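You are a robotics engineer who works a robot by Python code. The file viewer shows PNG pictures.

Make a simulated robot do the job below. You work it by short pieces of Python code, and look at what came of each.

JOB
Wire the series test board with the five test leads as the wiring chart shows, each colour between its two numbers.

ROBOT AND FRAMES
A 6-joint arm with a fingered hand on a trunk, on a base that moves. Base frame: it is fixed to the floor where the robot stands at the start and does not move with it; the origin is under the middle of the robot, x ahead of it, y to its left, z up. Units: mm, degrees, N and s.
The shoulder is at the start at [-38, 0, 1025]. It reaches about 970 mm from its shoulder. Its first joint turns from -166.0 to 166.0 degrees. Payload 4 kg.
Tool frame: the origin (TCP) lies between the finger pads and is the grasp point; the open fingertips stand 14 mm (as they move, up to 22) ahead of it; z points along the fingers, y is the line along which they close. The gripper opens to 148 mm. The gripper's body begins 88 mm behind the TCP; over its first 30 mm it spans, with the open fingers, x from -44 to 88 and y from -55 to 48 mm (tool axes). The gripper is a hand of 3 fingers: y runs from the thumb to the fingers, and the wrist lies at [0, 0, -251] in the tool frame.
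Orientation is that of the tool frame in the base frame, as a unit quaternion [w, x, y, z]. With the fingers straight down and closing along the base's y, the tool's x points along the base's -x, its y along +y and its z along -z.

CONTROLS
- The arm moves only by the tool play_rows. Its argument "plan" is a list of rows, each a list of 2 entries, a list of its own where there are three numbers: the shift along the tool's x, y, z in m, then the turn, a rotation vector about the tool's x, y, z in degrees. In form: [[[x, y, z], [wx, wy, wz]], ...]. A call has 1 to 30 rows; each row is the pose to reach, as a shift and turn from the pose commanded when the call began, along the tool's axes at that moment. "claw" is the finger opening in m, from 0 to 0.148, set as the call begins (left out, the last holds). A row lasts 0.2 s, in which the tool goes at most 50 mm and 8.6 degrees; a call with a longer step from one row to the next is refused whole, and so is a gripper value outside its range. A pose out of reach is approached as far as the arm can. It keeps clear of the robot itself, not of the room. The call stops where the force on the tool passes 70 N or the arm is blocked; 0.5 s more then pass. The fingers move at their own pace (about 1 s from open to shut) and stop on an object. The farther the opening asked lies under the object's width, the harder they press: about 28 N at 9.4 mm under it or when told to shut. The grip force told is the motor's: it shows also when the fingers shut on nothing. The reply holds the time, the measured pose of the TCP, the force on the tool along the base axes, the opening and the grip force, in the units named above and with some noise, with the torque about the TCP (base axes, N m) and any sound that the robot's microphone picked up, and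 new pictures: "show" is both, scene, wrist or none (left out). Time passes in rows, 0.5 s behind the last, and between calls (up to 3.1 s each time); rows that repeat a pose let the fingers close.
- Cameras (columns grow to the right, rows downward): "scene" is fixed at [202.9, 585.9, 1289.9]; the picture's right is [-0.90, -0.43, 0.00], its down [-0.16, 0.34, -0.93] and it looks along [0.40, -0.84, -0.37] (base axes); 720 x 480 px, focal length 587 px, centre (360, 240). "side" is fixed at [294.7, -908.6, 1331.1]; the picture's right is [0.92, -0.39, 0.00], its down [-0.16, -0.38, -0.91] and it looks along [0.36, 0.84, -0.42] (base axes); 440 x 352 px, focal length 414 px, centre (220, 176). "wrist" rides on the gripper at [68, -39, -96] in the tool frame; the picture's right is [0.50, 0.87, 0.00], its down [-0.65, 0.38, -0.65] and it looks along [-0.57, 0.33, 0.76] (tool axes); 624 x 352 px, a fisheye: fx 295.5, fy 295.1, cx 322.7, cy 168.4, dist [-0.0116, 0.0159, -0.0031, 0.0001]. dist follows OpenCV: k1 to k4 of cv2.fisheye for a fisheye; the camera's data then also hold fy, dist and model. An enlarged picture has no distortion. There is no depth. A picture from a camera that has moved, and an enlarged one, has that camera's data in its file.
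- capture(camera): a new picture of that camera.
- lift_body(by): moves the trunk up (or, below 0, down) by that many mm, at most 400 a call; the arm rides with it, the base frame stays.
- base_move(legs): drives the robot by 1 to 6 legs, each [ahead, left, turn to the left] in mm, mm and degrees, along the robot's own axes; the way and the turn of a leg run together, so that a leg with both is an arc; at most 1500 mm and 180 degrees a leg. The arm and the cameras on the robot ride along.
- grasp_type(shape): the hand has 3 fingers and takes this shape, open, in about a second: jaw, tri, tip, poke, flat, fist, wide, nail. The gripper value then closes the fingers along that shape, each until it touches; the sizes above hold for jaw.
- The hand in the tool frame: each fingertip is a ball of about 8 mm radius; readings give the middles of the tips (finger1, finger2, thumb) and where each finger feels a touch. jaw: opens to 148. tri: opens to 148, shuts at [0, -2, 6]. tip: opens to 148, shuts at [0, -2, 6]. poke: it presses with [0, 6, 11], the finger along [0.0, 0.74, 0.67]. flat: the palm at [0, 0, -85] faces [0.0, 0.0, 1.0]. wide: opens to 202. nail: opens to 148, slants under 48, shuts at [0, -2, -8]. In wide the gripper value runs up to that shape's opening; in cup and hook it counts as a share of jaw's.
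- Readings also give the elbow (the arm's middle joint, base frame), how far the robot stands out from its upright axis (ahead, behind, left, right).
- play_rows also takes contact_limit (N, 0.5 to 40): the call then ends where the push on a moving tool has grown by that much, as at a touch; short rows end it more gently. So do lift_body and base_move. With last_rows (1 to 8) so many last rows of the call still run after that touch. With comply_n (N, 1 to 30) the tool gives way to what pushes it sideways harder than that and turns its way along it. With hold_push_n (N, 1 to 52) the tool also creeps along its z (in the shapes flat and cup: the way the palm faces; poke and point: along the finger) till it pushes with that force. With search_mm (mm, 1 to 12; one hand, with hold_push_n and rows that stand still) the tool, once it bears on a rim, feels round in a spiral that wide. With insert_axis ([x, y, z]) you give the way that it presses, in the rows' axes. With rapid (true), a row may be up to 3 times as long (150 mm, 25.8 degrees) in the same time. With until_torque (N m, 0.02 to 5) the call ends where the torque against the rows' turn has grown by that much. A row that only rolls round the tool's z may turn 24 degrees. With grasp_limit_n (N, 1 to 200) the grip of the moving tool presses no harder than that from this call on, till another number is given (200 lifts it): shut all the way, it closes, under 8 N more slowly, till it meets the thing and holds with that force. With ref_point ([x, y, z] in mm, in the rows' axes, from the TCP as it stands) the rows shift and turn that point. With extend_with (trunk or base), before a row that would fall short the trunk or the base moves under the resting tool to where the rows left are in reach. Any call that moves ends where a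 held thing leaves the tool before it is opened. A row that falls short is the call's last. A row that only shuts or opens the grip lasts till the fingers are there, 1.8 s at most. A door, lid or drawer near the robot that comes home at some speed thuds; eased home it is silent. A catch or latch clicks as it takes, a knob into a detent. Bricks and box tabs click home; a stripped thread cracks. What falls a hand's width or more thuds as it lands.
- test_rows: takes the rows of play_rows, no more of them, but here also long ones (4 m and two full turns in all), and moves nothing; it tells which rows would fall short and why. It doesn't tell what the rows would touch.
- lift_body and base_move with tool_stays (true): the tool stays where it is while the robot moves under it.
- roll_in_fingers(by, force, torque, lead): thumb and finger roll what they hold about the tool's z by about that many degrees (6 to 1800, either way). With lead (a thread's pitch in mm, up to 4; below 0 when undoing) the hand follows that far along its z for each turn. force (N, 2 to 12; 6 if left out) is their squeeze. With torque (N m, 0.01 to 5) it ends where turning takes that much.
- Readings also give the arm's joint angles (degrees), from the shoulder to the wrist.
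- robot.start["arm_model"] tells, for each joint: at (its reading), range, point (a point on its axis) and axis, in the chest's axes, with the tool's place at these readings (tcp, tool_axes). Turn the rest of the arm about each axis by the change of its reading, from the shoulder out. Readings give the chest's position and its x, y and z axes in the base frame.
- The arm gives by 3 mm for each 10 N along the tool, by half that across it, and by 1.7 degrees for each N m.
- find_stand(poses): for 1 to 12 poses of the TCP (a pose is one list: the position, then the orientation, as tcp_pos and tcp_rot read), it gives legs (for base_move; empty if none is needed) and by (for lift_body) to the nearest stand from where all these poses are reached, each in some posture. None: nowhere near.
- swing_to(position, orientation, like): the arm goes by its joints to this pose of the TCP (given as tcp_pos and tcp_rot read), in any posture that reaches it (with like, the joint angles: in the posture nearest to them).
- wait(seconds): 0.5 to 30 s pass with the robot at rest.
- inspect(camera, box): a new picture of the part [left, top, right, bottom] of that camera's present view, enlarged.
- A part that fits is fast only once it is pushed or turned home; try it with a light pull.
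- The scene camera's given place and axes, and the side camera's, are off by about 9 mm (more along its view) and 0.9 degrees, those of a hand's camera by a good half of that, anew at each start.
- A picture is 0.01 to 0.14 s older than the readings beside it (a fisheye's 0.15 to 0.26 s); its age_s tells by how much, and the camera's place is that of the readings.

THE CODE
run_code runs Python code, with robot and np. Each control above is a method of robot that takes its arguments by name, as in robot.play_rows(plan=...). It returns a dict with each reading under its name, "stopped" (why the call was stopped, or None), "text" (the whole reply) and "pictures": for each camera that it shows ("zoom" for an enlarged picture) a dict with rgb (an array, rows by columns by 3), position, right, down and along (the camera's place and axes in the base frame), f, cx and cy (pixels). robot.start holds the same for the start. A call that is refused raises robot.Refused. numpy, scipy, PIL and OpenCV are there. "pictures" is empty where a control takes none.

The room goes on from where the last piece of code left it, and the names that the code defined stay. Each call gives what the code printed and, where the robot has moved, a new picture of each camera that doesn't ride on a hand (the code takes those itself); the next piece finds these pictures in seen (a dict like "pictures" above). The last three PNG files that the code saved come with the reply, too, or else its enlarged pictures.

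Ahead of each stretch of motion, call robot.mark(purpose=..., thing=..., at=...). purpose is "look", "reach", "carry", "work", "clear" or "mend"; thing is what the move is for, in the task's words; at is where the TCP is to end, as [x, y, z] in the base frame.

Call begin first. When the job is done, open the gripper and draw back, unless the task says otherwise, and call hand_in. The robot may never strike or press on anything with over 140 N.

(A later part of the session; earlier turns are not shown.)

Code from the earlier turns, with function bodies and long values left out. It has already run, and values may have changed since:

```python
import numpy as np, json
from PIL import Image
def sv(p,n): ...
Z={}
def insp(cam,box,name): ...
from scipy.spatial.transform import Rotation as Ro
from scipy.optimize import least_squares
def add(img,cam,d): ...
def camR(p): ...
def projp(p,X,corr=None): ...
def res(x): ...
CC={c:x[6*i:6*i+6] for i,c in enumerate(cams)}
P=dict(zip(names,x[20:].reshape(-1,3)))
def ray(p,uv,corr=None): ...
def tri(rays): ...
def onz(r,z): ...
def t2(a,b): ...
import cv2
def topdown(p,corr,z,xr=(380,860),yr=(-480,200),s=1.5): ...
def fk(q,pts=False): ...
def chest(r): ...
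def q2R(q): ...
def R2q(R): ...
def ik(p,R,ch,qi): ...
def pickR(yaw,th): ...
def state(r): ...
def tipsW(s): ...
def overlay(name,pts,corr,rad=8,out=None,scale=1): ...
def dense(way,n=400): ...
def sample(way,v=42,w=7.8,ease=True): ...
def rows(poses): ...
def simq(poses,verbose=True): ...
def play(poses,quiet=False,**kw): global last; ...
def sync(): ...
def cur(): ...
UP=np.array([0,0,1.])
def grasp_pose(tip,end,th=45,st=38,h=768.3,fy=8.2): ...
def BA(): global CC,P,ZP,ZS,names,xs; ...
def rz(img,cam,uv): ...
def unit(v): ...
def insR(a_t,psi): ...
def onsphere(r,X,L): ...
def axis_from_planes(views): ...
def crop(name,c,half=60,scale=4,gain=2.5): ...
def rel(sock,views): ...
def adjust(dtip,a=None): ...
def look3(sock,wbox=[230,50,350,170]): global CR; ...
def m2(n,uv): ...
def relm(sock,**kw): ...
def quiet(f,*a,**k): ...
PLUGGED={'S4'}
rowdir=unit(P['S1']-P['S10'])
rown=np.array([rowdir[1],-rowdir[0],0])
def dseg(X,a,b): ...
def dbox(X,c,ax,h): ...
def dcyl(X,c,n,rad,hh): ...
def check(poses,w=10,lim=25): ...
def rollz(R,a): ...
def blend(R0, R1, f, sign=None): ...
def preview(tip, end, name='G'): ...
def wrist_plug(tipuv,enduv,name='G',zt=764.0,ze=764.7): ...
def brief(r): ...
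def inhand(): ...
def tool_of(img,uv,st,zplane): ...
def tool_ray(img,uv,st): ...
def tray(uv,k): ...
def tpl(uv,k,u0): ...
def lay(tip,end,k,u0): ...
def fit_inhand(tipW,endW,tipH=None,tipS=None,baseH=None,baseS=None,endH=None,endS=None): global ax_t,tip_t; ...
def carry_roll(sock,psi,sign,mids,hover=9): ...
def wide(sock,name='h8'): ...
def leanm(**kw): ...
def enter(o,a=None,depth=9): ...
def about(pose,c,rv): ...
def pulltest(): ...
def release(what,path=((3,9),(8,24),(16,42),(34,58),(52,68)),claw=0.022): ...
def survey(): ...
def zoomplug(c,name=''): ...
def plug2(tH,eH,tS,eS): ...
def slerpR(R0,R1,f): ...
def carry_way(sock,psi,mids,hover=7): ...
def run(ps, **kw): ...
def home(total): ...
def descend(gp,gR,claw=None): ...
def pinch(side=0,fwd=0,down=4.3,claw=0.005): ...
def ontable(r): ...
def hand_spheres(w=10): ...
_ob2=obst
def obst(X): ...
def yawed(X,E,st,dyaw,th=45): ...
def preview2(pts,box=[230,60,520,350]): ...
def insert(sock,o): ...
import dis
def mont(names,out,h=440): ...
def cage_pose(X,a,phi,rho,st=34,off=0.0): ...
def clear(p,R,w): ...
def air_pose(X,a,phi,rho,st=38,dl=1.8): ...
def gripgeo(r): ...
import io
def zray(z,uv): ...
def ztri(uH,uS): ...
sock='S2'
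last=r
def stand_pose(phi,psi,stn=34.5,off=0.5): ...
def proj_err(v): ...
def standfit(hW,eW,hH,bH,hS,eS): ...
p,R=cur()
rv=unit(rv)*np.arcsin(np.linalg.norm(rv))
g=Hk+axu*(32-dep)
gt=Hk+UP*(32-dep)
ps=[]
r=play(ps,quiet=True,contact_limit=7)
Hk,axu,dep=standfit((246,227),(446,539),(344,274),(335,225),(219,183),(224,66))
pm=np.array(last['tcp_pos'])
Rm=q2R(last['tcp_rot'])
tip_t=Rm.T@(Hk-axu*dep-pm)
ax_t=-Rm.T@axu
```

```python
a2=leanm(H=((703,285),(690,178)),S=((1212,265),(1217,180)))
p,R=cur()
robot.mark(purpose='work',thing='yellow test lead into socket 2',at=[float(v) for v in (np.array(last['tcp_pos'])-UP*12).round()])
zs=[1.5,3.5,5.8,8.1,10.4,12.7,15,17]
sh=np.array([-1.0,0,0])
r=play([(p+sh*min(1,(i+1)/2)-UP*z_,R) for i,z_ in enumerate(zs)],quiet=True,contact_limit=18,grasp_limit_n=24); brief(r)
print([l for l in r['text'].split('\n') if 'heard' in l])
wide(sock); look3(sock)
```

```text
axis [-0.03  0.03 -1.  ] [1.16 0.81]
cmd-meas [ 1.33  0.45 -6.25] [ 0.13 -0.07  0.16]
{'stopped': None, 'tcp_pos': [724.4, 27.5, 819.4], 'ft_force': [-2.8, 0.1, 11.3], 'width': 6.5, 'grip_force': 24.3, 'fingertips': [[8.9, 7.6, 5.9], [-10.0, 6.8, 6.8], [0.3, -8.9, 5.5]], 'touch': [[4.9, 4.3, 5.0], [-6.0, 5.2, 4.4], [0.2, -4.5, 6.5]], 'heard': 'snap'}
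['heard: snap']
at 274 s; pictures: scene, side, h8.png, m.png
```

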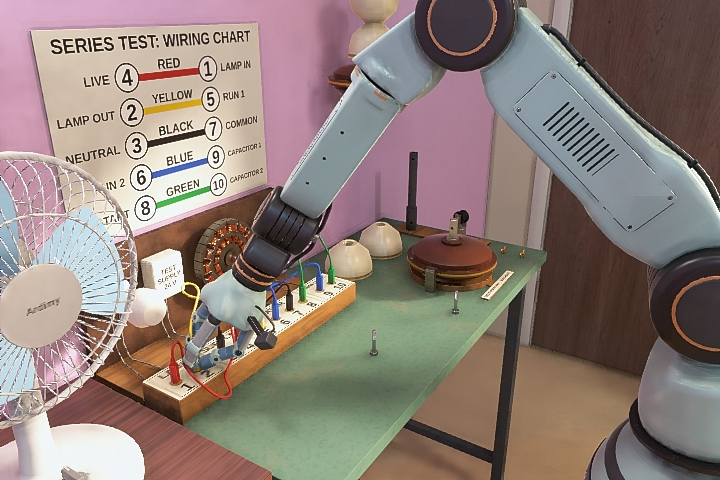

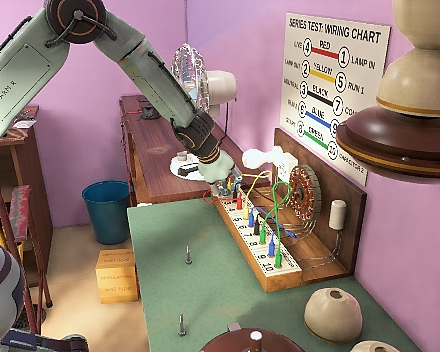

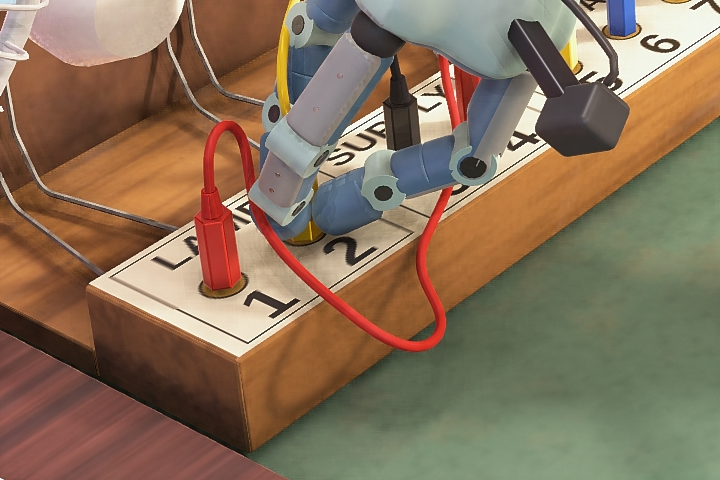

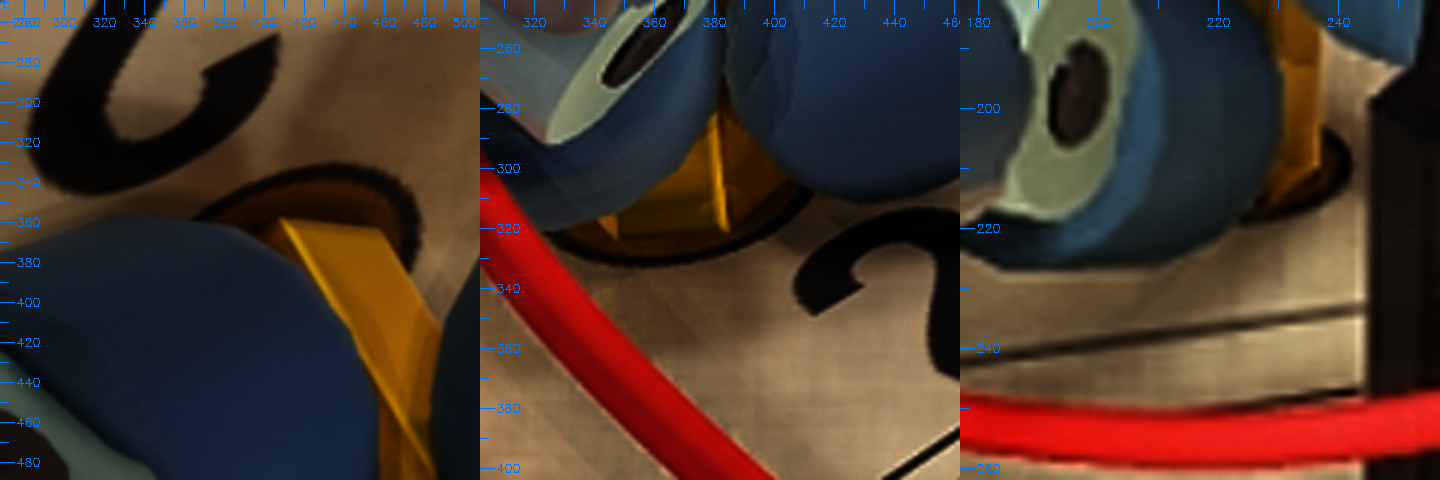

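```python
p,R=cur(); pm=np.array(last['tcp_pos'])
hz=unit(np.r_[R[:2,2],0])
path=((2,9),(8,24),(20,42),(40,60),(64,76))
for b_,u_ in ((0,0),)+path: print(b_,u_,clear(pm-hz*b_+UP*u_,R,20)[0])
pulltest()
release('yellow test lead in socket 2',path=path,claw=0.020)
PLUGGED.add('S2')
p,R=cur()
ps=sample([(p,R),(p-hz*60+UP*25,R),(p-hz*125+UP*40,R)],v=30,w=6)
check(ps,60,60)
z=robot.inspect(camera='scene',box=[140,190,380,400])['pictures']['zoom']; Image.fromarray(z['rgb']).save('o1.png')
```

```text
0 0 {'strip': -5.8, 'plugS1': 6.1, 'plugS3': 20.2}
2 9 {'strip': 3.2, 'plugS1': 8.6, 'plugS3': 20.6}
8 24 {'strip': 18.2, 'plugS1': 16.9, 'plugS3': 21.6}
20 42 {'plugS3': 23.9}
40 60 {}
64 76 {}
cmd-meas [ 1.53  0.35 -1.17] [-0.   -0.09  0.01]
pull [-1.84, -1.25, 0.23] [724.2, 27.6, 821.0]
cmd-meas [-0.62 -0.31 -3.77] [-0.08  0.33  0.11]
{'stopped': None, 'tcp_pos': [670.9, -3.7, 899.6], 'ft_force': [0.9, -0.8, -0.5], 'width': 20.0, 'grip_force': 0.2, 'fingertips': [[15.8, 8.6, 6.6], [-15.6, 9.4, 6.2], [-0.4, -17.9, 5.6]], 'touch': None, 'heard': 'pop'}
n 6 qmin [   3.   -1.  116.   59.   21. -103.    0.] qmax [ 14.  13. 131.  63.  28. -91.   0.] step [3. 4. 4. 1. 2. 3. 0.] 
 qend [  13.7   -1.   130.9   62.9   27.8 -102.9    0. ]
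{}
at 276 s; pictures: scene, side, o1.png
```

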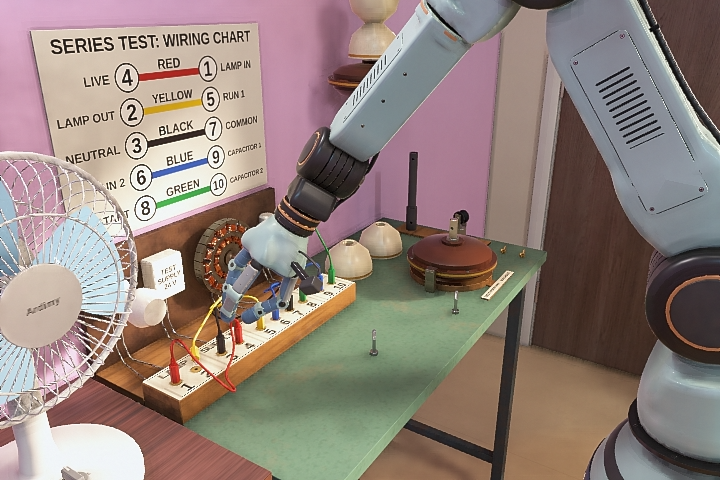

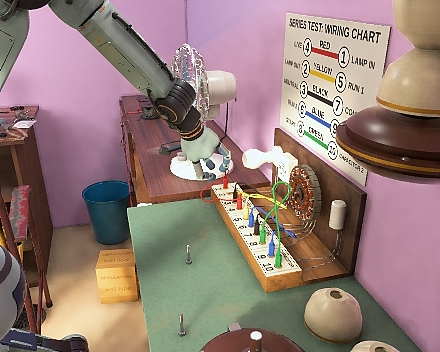

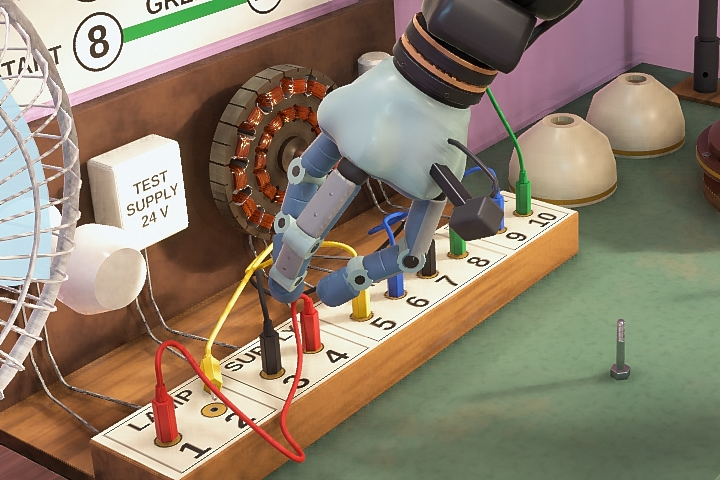

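```python
PLUGGED.discard('S2')
b_=io.StringIO(); dis.dis(release,file=b_); print(' | '.join(l.split('(')[-1].rstrip(')') for l in b_.getvalue().splitlines() if '(' in l)[:2500])
zoomplug(P['S2']+np.array([5,-5,25]))
z=robot.inspect(camera='wrist',box=[150,0,450,300])['pictures']['zoom']; Image.fromarray(z['rgb']).save('o3.png')
```

```text
cur + NULL | p, R | unit + NULL | R | 0, 2 | R | 1, 2 | 0 | hz | robot | mark + NULL|self | 'clear' | what, p | hz, path | -1 | 0 | * | - | UP | path | -1 | 1 | * | + | v | to L3 | v | float + NULL | v | to L2 | v | 'purpose', 'thing', 'at' | play + NULL | path | b | z | to L7 | b, z | p, hz | b | * | - | UP | z | * | + | R | to L6 | z | b | claw | True | 'claw', 'quiet' | r | brief + NULL | r | None | v | z | b
at 276 s; pictures: H.png, S.png, o3.png
```

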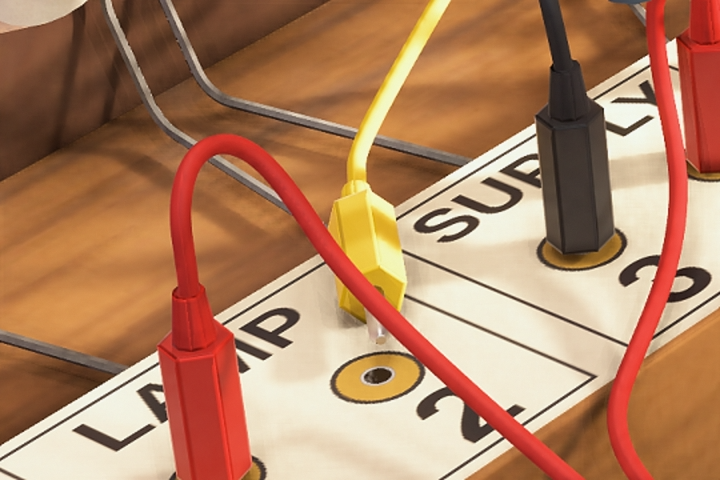

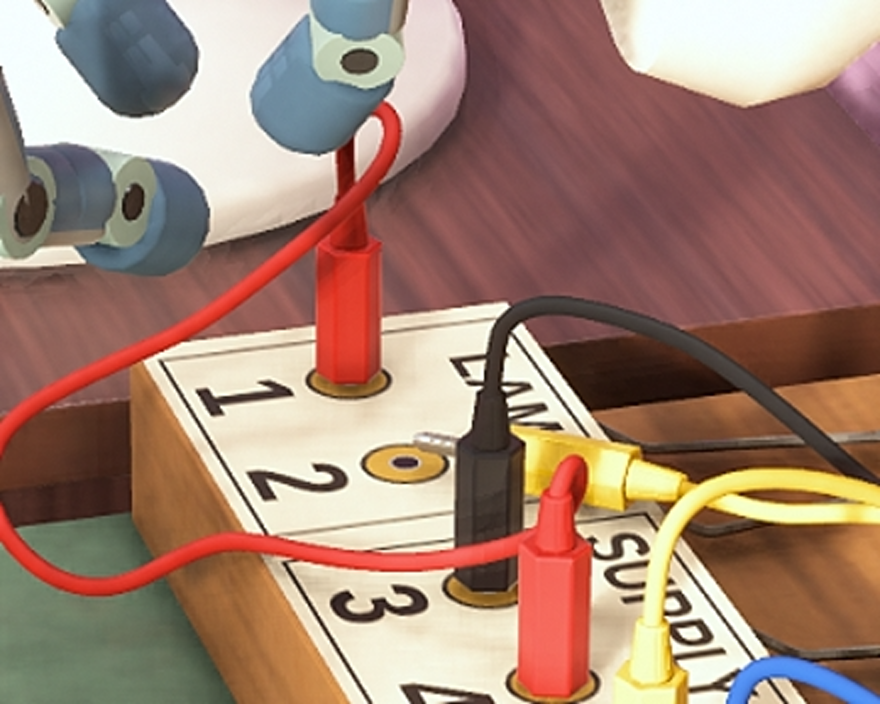

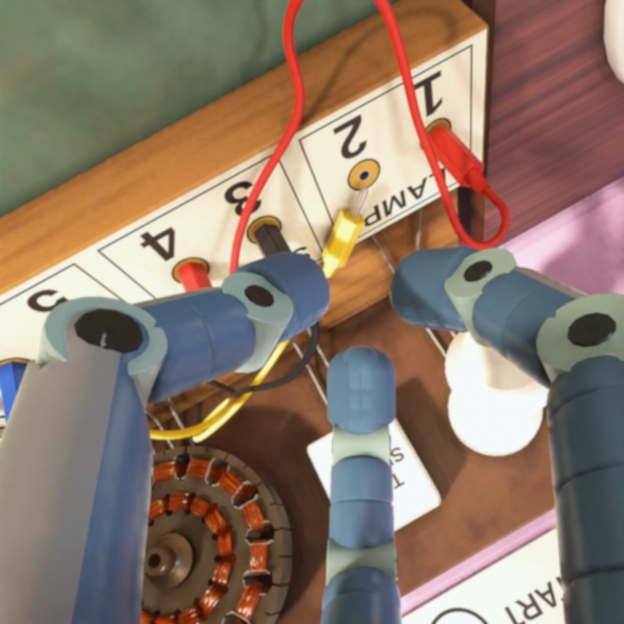

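```python
r=robot.wait(seconds=1.0); last=r; brief(r)
zoomplug(P['S2']+np.array([15,-10,15]))
z=robot.inspect(camera='wrist',box=[220,20,400,200])['pictures']['zoom']; Image.fromarray(z['rgb']).save('o3.png'); ZW=z
```

```text
{'stopped': None, 'tcp_pos': [670.9, -3.5, 899.6], 'ft_force': [0.4, -0.3, 0.5], 'width': 20.0, 'grip_force': 0.0, 'fingertips': [[15.8, 8.6, 6.6], [-15.6, 9.4, 6.2], [-0.4, -17.9, 5.6]], 'touch': None, 'heard': None}
at 277 s; pictures: scene, side, H.png, S.png, o3.png
```

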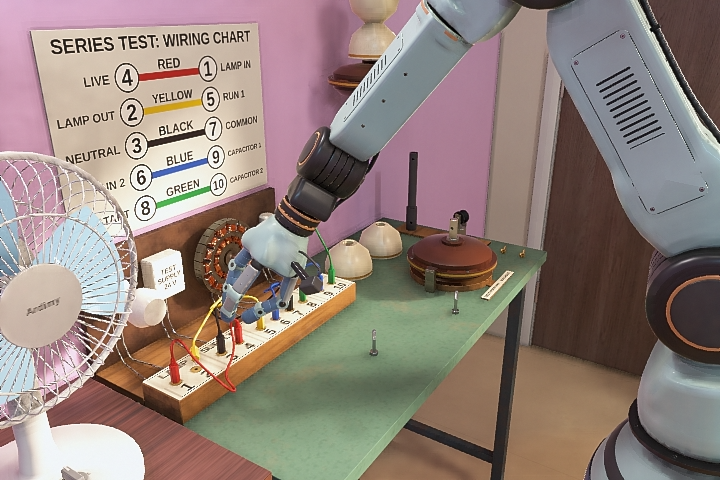

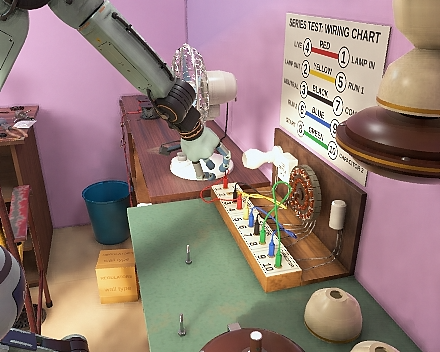

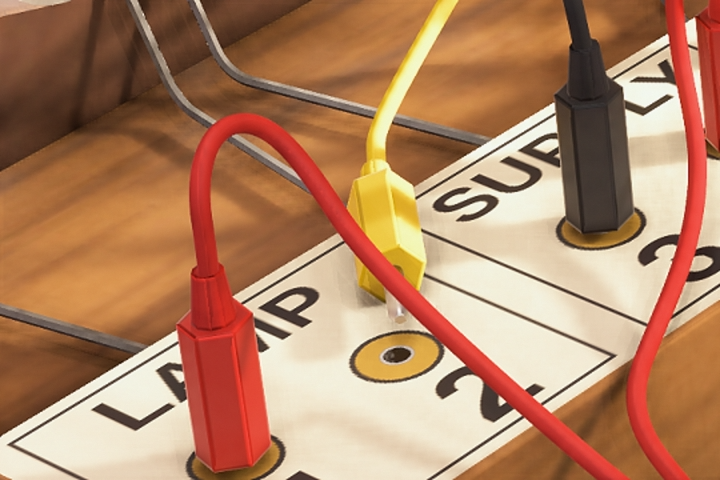

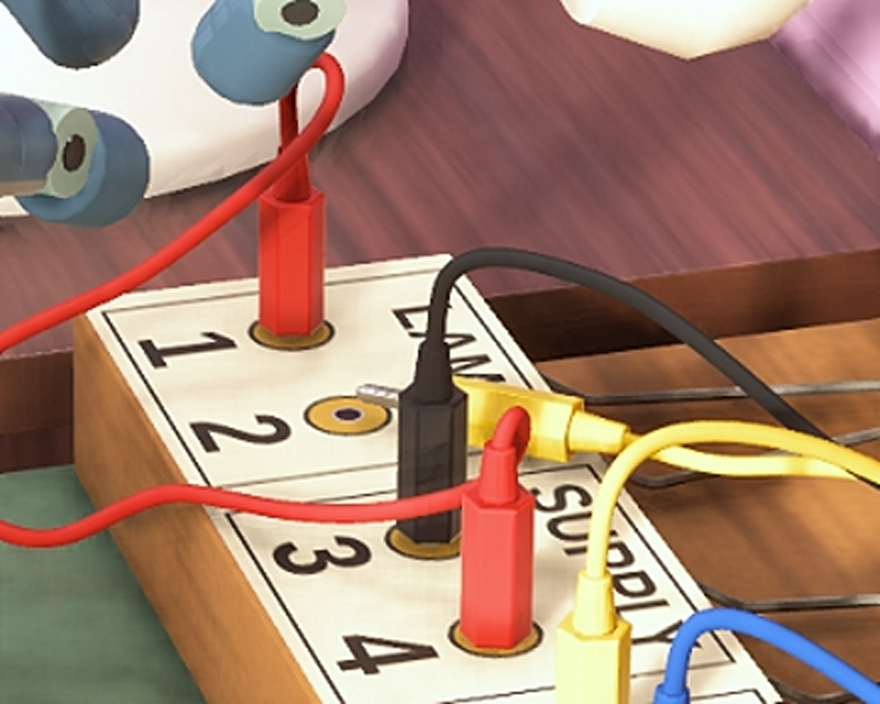

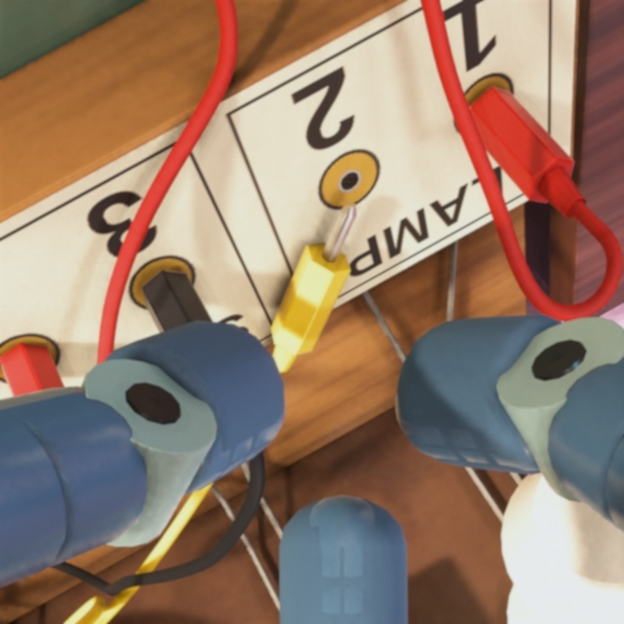

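```python
X,E=plug2((399,320),(376,163),(359,391),(628,438))
a=unit(X-E); print(a)
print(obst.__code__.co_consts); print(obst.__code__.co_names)
b_=io.StringIO(); dis.dis(obst,file=b_); print(' | '.join(l.split('(',1)[-1].rstrip(')') for l in b_.getvalue().splitlines() if '(' in l)[:4000])
print(rowdir,rown)
print({k:np.round(v) for k,v in P.items()})
```

```text
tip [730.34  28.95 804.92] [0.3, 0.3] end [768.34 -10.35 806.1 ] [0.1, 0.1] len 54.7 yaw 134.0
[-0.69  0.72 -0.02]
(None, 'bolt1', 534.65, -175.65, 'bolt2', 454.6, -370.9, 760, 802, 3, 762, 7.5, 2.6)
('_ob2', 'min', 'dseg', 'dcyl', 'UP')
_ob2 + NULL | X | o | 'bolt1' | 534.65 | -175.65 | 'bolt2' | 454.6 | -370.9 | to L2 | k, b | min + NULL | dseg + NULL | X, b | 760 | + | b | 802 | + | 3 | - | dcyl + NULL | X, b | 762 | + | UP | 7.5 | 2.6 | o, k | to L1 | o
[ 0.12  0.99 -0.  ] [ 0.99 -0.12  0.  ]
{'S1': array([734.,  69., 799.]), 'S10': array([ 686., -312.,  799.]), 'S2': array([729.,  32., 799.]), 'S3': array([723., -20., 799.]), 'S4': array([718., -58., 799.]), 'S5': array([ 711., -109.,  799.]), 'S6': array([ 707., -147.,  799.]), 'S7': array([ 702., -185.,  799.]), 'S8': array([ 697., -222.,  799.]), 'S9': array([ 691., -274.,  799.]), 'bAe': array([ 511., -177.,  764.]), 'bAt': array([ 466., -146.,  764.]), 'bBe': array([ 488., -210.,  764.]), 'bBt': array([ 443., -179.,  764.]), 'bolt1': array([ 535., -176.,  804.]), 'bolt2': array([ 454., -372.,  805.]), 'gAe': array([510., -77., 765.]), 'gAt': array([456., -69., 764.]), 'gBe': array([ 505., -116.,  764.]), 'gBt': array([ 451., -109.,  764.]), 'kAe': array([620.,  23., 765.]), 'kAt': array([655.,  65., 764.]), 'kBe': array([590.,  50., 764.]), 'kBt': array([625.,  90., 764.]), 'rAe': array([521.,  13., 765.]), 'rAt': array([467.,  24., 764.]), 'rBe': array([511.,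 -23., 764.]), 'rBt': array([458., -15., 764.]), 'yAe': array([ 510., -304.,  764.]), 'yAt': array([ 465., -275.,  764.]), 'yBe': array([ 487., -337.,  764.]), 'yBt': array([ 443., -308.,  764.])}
at 277 s; pictures: none, as the robot has not moved
```

```python
def dump(f):
    b_=io.StringIO(); dis.dis(f,file=b_); print(f.__name__,' | '.join(l.split('(',1)[-1].rstrip(')') for l in b_.getvalue().splitlines() if '(' in l)[:5000])
f=_ob2
for _ in range(4):
    dump(f)
    nx=[n for n in f.__code__.co_names if n.startswith('_ob')]
    if not nx: break
    f=globals()[nx[0]]
z=robot.inspect(camera='scene',box=[90,200,330,410])['pictures']['zoom']; Image.fromarray(z['rgb']).save('o1.png'); ZH=z
z=robot.inspect(camera='side',box=[200,135,340,260])['pictures']['zoom']; Image.fromarray(z['rgb']).resize((z['rgb'].shape[1]*2,z['rgb'].shape[0]*2),Image.BICUBIC).save('o2.png'); ZSd=z
z=robot.capture(camera='wrist')['pictures']['wrist']; Image.fromarray(z['rgb']).resize((1248,704),Image.BICUBIC).save('o3.png')
```

```text
obst _ob + NULL | X | o | dcyl + NULL | X | (740, 288, 808 | UP | 92 | 18 | o | 'fanbase' | o
obst dbox + NULL | X | mid | rown | 1 | * | + | UP | 20 | * | - | AXB | (40, 218, 20 | dbox + NULL | X | mid | rown | 160 | * | + | UP | 55 | * | + | AXB | (10, 230, 100 | dseg + NULL | X | (798, 35, 889 | (860, 27, 889 | 26 | - | dcyl + NULL | X | (828, -184, 883 | rown | 66 | 28 | dseg + NULL | X | (824, -309, 868 | (824, -309, 916 | 14 | - | dcyl + NULL | X | (690, 277, 1045 | (0.99, -0.12, 0 | 140 | 50 | dbox + NULL | X | (680, 450, 400 | AXB | (230, 330, 395 | min + NULL | dcyl + NULL | X | (713, -564, 1153 | UP | 85 | 32 | dcyl + NULL | X | (713, -564, 1400 | UP | 50 | 230 | min + NULL | dcyl + NULL | X | (512, -533, 800 | UP | 100 | 42 | dcyl + NULL | X | (512, -533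, 850 | UP | 25 | 55 | dcyl + NULL | X | (713, -449, 795 | UP | 50 | 35 | dseg + NULL | X | (534.5, -176, 760 | (534.5, -176, 801 | 5 | - | dseg + NULL | X | (455, -371, 760 | (455, -371, 801 | 5 | - | ('strip', 'back', 'bulb', 'stator', 'cap', 'fan', 'desk', 'hang', 'motor', 'cup', 'bolt1', 'bolt2' | o | PLUGGED | to L2 | k | min + NULL | dseg + NULL | X | P | k | P | k | UP | 24 | * | + | 6.5 | - | dseg + NULL | X | P | k | P | k | UP | 42 | * | + | 3 | - | o | 'plug' | k | + | to L1 | o
at 277 s; pictures: o1.png, o2.png, o3.png
```

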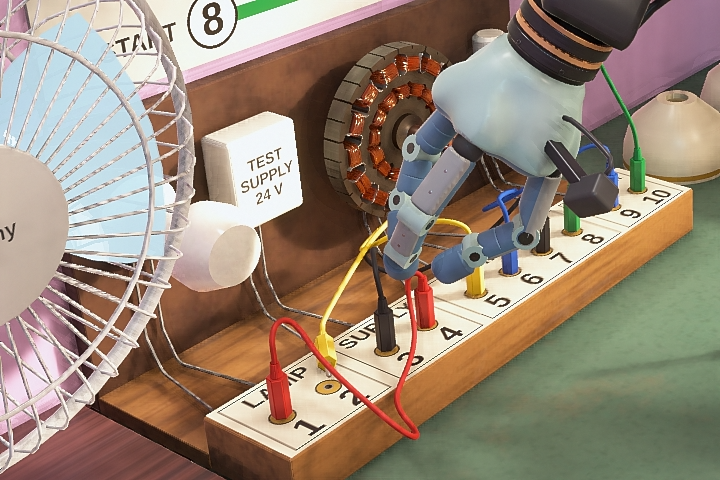

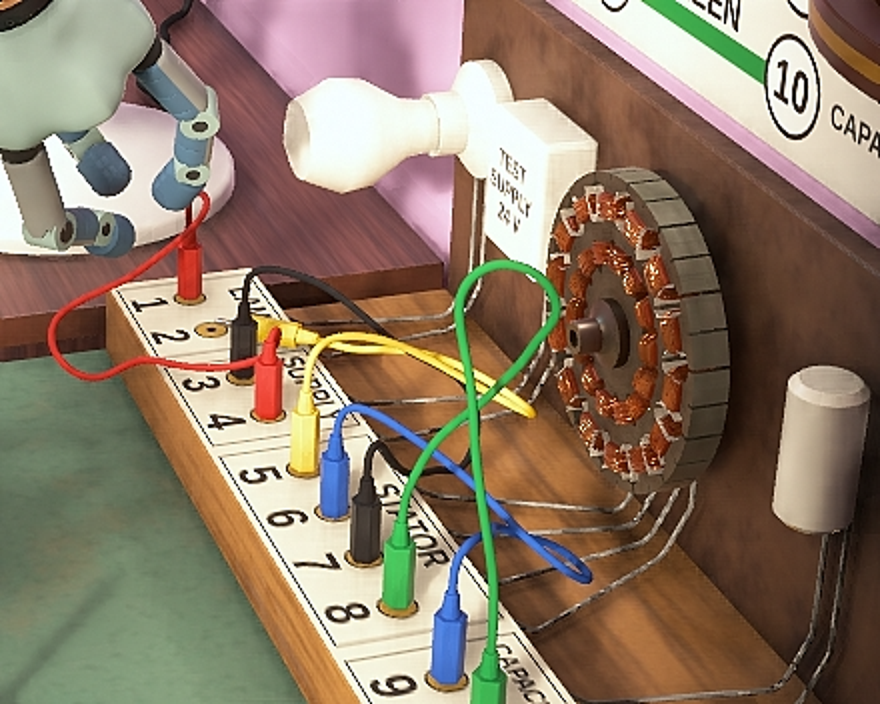

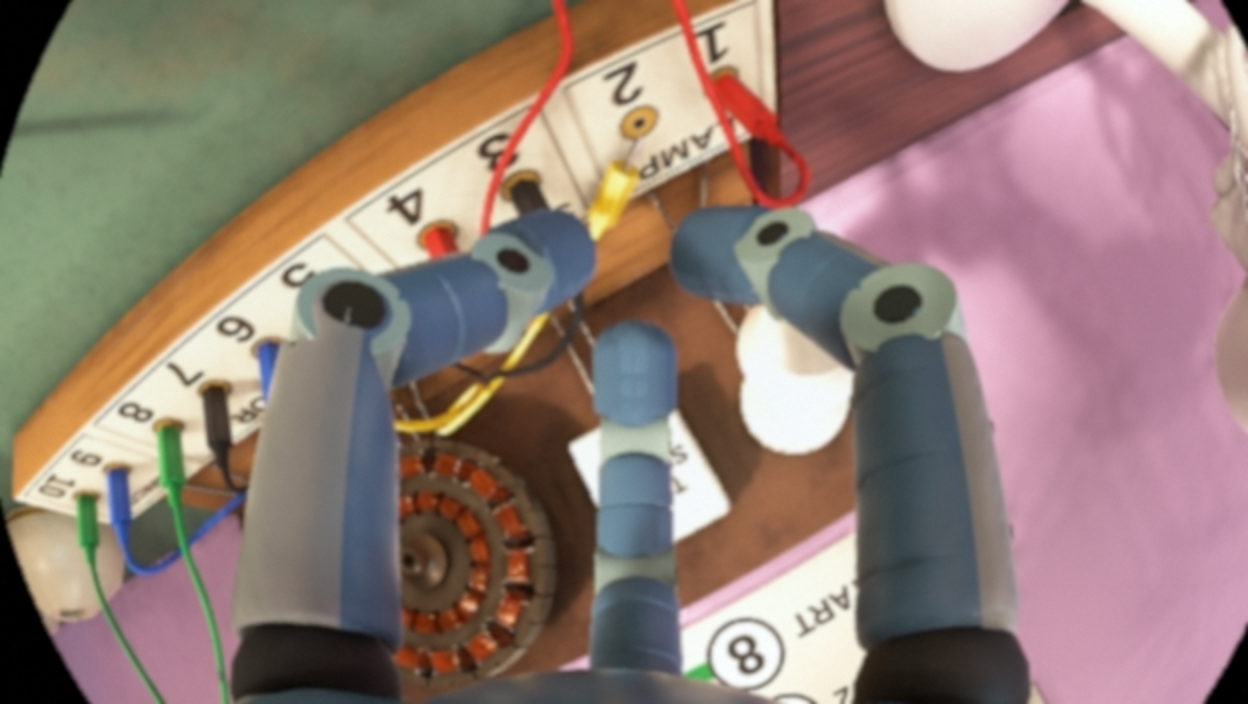

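```python
insp('scene',[100,150,280,340],'H')
insp('side',[230,100,360,204],'S')
Image.open('S.png').resize((880,704),Image.BICUBIC).save('S.png')
```

```text
H 1482.4 789.5 227.4 (480, 720, 3)
S 1400.1 -33.8 257.2 (352, 440, 3)
at 277 s; pictures: H.png, S.png
```

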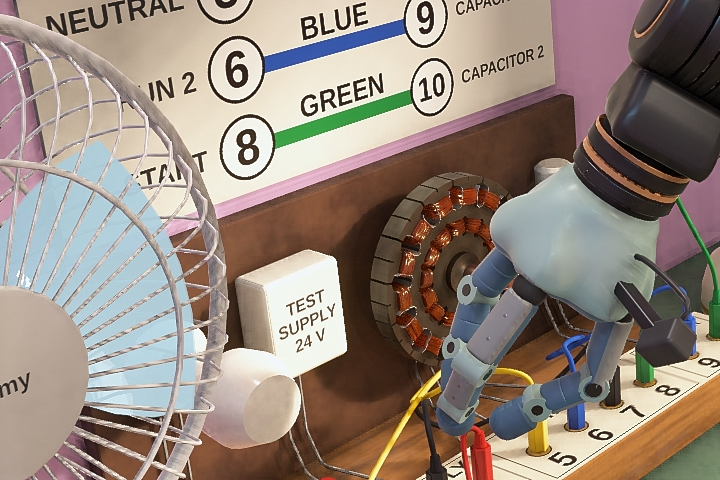

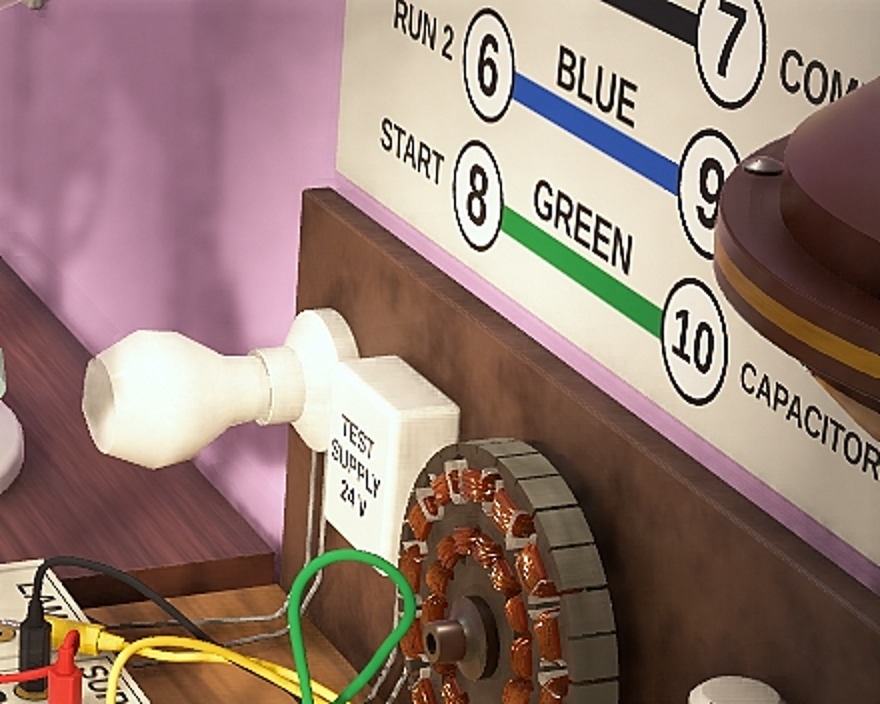

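```python
def uvw(Q): d=np.array(Q)-P['S2']; return np.round([d@rown,d@rowdir,Q[2]],1)
for nm,(h1,h2,s1,s2) in {'chart 8,10':((247,147),(432,86),(478,196),(694,342)),'box front top-left, top-right':((262,288),(337,258),(332,366),(398,406)),'box front bottom-left, bulb face':((275,385),(272,408),(327,519),(98,408))}.items():
    A_,B_=plug2(h1,h2,s1,s2); print(nm,uvw(A_),uvw(B_))
print('plug',uvw(X),uvw(E),uvw(X-a*38))
```

```text
tip [884.63 -62.93 998.12] [0.1, 0.1] end [ 864.28 -221.93  998.63] [0.4, 0.4] len 160.3 yaw 82.7
chart 8,10 [166.  -74.6 998.1] [ 165.6 -234.9  998.6]
tip [848.89 -25.55 921.93] [1.1, 1.1] end [841.78 -82.92 924.54] [2.1, 2.1] len 57.9 yaw 82.9
box front top-left, top-right [125.9 -41.9 921.9] [126.  -99.7 924.5]
tip [850.56 -26.16 854.57] [0.5, 0.5] end [780.84  44.05 888.34] [1.0, 1.0] len 104.5 yaw -45.2
box front bottom-left, bulb face [127.6 -42.3 854.6] [ 49.7  18.7 888.3]
plug [  1.5  -2.6 804.9] [ 44.1 -36.9 806.1] [ 31.1 -26.4 805.7]
at 277 s; pictures: none, as the robot has not moved
```

```python
def toW(u,v,z): Q=P['S2']+rown*u+rowdir*v; return np.array([Q[0],Q[1],z])
_ob3=obst
def obst(Xq):
    o=_ob3(Xq); u,v,z=(Xq-P['S2'])@rown,(Xq-P['S2'])@rowdir,Xq[2]
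    o['wall']=166-u
    d=np.maximum(np.abs(np.array([u-138,v+71,z-889]))-np.array([12,30,36]),0); o['box']=np.linalg.norm(d)
    o['bulb']=min(np.linalg.norm(Xq-toW(72,18,888))-27,dseg(Xq,toW(80,18,888),toW(150,18,888))-17,np.linalg.norm(Xq-toW(148,18,888))-27)
    return o
# strip's back edge from the wrist picture
for uv in ((385,275),(500,216)):
    o_,d_=zray(ZW,uv); Q=o_+d_*(799-o_[2])/d_[2]; print('edge',uvw(Q))
o_,d_=zray(ZW,(349,180)); Q=o_+d_*(799-o_[2])/d_[2]; print('hole',uvw(Q))
def clear2(p,R,w):
    out={}
    for s_,rad,nm in hand_spheres(w):
        for k_,d_ in obst(p+R@s_).items():
            if d_-rad<out.get(k_,(1e9,))[0]: out[k_]=(round(float(d_-rad),1),nm)
    return {k_:d_ for k_,d_ in out.items() if d_[0]<22 and k_!='strip'}
def lie_pose(th,dy,st=38,rho=0):
    ah=unit(np.r_[a[:2],0]); yaw=np.degrees(np.arctan2(ah[1],ah[0]))+dy
    R=pickR(yaw,th); c=X-a*st; c[2]=799+10.0
    return c-R@np.array([0,7.2,6]),R
for th in (24,28,32,36):
    for dy in (0,-8,-16,-24):
        print(th,dy,clear2(*lie_pose(th,dy,37),19))
```

```text
edge [ 36.8  -1.3 799. ]
edge [ 38.3  35.2 799. ]
hole [ -1.6  -4.1 799. ]
24 0 {'bulb': (-0.1, 'cam'), 'plugS4': (16.1, 'finger'), 'plugS3': (6.4, 'finger'), 'wall': (4.4, 'wrist'), 'box': (19.5, 'palm')}
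24 -8 {'bulb': (-0.4, 'cam'), 'plugS4': (9.2, 'finger'), 'plugS3': (2.9, 'finger'), 'wall': (13.7, 'wrist'), 'box': (21.7, 'palm')}
24 -16 {'bulb': (1.2, 'cam'), 'plugS4': (3.5, 'finger'), 'plugS3': (-1.1, 'finger')}
24 -24 {'bulb': (4.4, 'cam'), 'plugS4': (0.6, 'finger'), 'plugS3': (-4.6, 'finger')}
28 0 {'back': (17.1, 'wrist'), 'bulb': (-0.6, 'cam'), 'plugS4': (17.4, 'finger'), 'plugS3': (6.6, 'finger'), 'wall': (-8.4, 'wrist'), 'box': (14.3, 'palm')}
28 -8 {'bulb': (0.7, 'cam'), 'plugS4': (9.9, 'finger'), 'plugS3': (3.5, 'finger'), 'wall': (2.5, 'wrist'), 'box': (17.2, 'palm')}
28 -16 {'bulb': (3.6, 'cam'), 'plugS4': (3.4, 'finger'), 'plugS3': (-0.6, 'finger'), 'wall': (14.8, 'wrist'), 'box': (21.2, 'palm')}
28 -24 {'bulb': (7.9, 'cam'), 'plugS4': (-0.8, 'finger'), 'plugS3': (-4.4, 'finger')}
32 0 {'back': (5.0, 'wrist'), 'bulb': (-0.0, 'cam'), 'plugS4': (18.7, 'finger'), 'plugS3': (6.8, 'finger'), 'wall': (-20.7, 'wrist'), 'box': (6.8, 'wrist')}
32 -8 {'back': (12.5, 'wrist'), 'bulb': (2.7, 'cam'), 'plugS4': (10.9, 'finger'), 'plugS3': (3.8, 'finger'), 'wall': (-8.3, 'wrist'), 'box': (12.9, 'wrist')}
32 -16 {'back': (21.8, 'wrist'), 'bulb': (6.8, 'cam'), 'plugS4': (3.7, 'finger'), 'plugS3': (-0.2, 'finger'), 'wall': (5.7, 'wrist'), 'box': (17.6, 'palm')}
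32 -24 {'bulb': (11.9, 'cam'), 'plugS4': (-1.6, 'finger'), 'plugS3': (-4.1, 'finger'), 'wall': (21.3, 'wrist'), 'box': (19.0, 'cam')}
36 0 {'back': (-7.4, 'wrist'), 'bulb': (1.5, 'cam'), 'plugS4': (18.8, 'finger'), 'plugS3': (6.9, 'finger'), 'wall': (-32.5, 'wrist'), 'box': (-2.9, 'wrist')}
36 -8 {'back': (0.9, 'wrist'), 'bulb': (5.4, 'cam'), 'stator': (21.1, 'wrist'), 'plugS4': (11.3, 'finger'), 'plugS3': (4.1, 'finger'), 'wall': (-18.7, 'wrist'), 'box': (3.9, 'wrist')}
36 -16 {'back': (11.6, 'wrist'), 'bulb': (9.1, 'cam'), 'stator': (14.4, 'wrist'), 'plugS4': (4.2, 'finger'), 'plugS3': (0.2, 'finger'), 'wall': (-3.0, 'wrist'), 'box': (12.4, 'wrist')}
36 -24 {'back': (18.3, 'cam'), 'bulb': (14.8, 'cam'), 'stator': (10.7, 'wrist'), 'plugS4': (-2.0, 'finger'), 'plugS3': (-3.8, 'finger'), 'wall': (14.3, 'wrist'), 'box': (10.3, 'cam')}
at 277 s; pictures: none, as the robot has not moved
```

```python
def lie_pose(th,dy,st=38,rho=0):
    ah=unit(np.r_[a[:2],0]); yaw=np.degrees(np.arctan2(ah[1],ah[0]))+dy
    ah2=np.array([np.cos(np.radians(yaw)),np.sin(np.radians(yaw)),0])
    R=Ro.from_rotvec(ah2*np.radians(rho)).as_matrix()@pickR(yaw,th); c=X-a*st; c[2]=799+10.0
    return c-R@np.array([0,7.2,6]),R
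for rho in (-8,-12,-16):
  for th in (28,32,36):
    for dy in (6,0,-8):
        print(rho,th,dy,{k_:v_[0] for k_,v_ in clear2(*lie_pose(th,dy,37,rho),19).items()})
insp('scene',[100,120,370,380],'H'); insp('side',[150,90,330,234],'S')
pm=np.array(last['tcp_pos']); Rm=q2R(last['tcp_rot'])
for n,cam,sc in (('H','scene',2),('S','side',3)):
    im=cv2.resize(np.array(Z[n]['rgb']),None,fx=sc,fy=sc,interpolation=cv2.INTER_CUBIC)
    sph=[(pm+Rm@s_,rad) for s_,rad,nm in hand_spheres(20) if nm!='finger']+[(pm+Rm@s_,rad) for s_,rad,nm in hand_spheres(20) if nm=='finger'][::2]+[(toW(72,18,888),27),(toW(110,18,888),17),(toW(148,18,888),27)]
    for Q,rad in sph:
        uv=np.array(projp(Z[n],Q,CC[cam]))*sc; rr_=rad*Z[n]['f']*sc/((Q-np.array(Z[n]['position']))@np.array(Z[n]['along']))
        cv2.circle(im,tuple(int(v) for v in uv),int(rr_),(255,0,0),1,cv2.LINE_AA)
    Image.fromarray(im).save('o%s.png'%n)
```

```text
-8 28 6 {'bulb': 6.2, 'plugS4': 18.9, 'plugS3': 8.4, 'wall': 2.0, 'box': 20.0}
-8 28 0 {'bulb': 6.2, 'plugS4': 13.1, 'plugS3': 6.3, 'wall': 11.7}
-8 28 -8 {'bulb': 7.3, 'plugS4': 5.9, 'plugS3': 2.8}
-8 32 6 {'back': 9.3, 'bulb': 5.5, 'plugS4': 20.0, 'plugS3': 8.5, 'wall': -11.9, 'box': 10.6}
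-8 32 0 {'back': 16.2, 'bulb': 6.5, 'plugS4': 13.9, 'plugS3': 6.5, 'wall': -1.3, 'box': 16.2}
-8 32 -8 {'bulb': 8.9, 'stator': 21.6, 'plugS4': 6.0, 'plugS3': 3.3, 'wall': 14.2}
-8 36 6 {'back': -4.2, 'bulb': 5.6, 'stator': 20.9, 'plugS4': 21.2, 'plugS3': 8.6, 'wall': -25.4, 'box': -0.1}
-8 36 0 {'back': 3.2, 'bulb': 7.6, 'stator': 15.3, 'plugS4': 14.8, 'plugS3': 6.8, 'wall': -14.0, 'box': 6.0}
-8 36 -8 {'back': 15.1, 'bulb': 11.2, 'stator': 9.4, 'plugS4': 6.5, 'plugS3': 3.7, 'wall': 2.8, 'box': 15.7}
-12 28 6 {'bulb': 10.5, 'plugS4': 16.9, 'plugS3': 8.5, 'wall': 10.6}
-12 28 0 {'bulb': 11.0, 'plugS4': 10.8, 'plugS3': 6.2, 'wall': 21.6}
-12 28 -8 {'bulb': 12.1, 'plugS4': 3.1, 'plugS3': 2.5}
-12 32 6 {'back': 13.5, 'bulb': 10.2, 'plugS4': 18.4, 'plugS3': 8.6, 'wall': -3.6, 'box': 14.1}
-12 32 0 {'back': 21.8, 'bulb': 11.3, 'stator': 18.4, 'plugS4': 12.0, 'plugS3': 6.5, 'wall': 8.2, 'box': 20.8}
-12 32 -8 {'bulb': 13.5, 'stator': 17.4, 'plugS4': 3.8, 'plugS3': 3.2}
-12 36 6 {'back': -0.3, 'bulb': 10.2, 'stator': 12.7, 'plugS4': 19.9, 'plugS3': 8.7, 'wall': -17.5, 'box': 3.4}
-12 36 0 {'back': 8.7, 'bulb': 12.1, 'stator': 7.8, 'plugS4': 13.4, 'plugS3': 6.8, 'wall': -4.8, 'box': 10.8}
-12 36 -8 {'bulb': 15.5, 'stator': 4.2, 'plugS4': 4.8, 'plugS3': 3.6, 'wall': 13.5, 'box': 21.8}
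-16 28 6 {'bulb': 11.6, 'plugS4': 15.3, 'plugS3': 8.5, 'wall': 19.0}
-16 28 0 {'bulb': 15.9, 'plugS4': 8.9, 'plugS3': 6.3}
-16 28 -8 {'bulb': 17.5, 'plugS4': 0.7, 'plugS3': 2.4}
-16 32 6 {'back': 17.7, 'bulb': 14.3, 'stator': 13.3, 'plugS4': 17.2, 'plugS3': 8.8, 'wall': 4.5, 'box': 17.7}
-16 32 0 {'bulb': 16.7, 'stator': 11.8, 'plugS4': 10.6, 'plugS3': 6.6, 'wall': 17.6}
-16 32 -8 {'bulb': 18.8, 'stator': 14.6, 'plugS4': 2.0, 'plugS3': 3.1}
-16 36 6 {'back': 3.9, 'bulb': 15.4, 'stator': 4.1, 'plugS4': 19.1, 'plugS3': 8.9, 'wall': -9.7, 'box': 7.4}
-16 36 0 {'back': 14.2, 'bulb': 17.4, 'stator': 0.2, 'plugS4': 12.5, 'plugS3': 6.9, 'wall': 4.2, 'box': 16.5}
-16 36 -8 {'bulb': 20.5, 'stator': 0.6, 'plugS4': 3.7, 'plugS3': 3.6}
H 1083.3 590.8 221.5 (480, 720, 3)
S 1011.2 171.1 210.2 (352, 440, 3)
at 277 s; pictures: S.png, oH.png, oS.png
```

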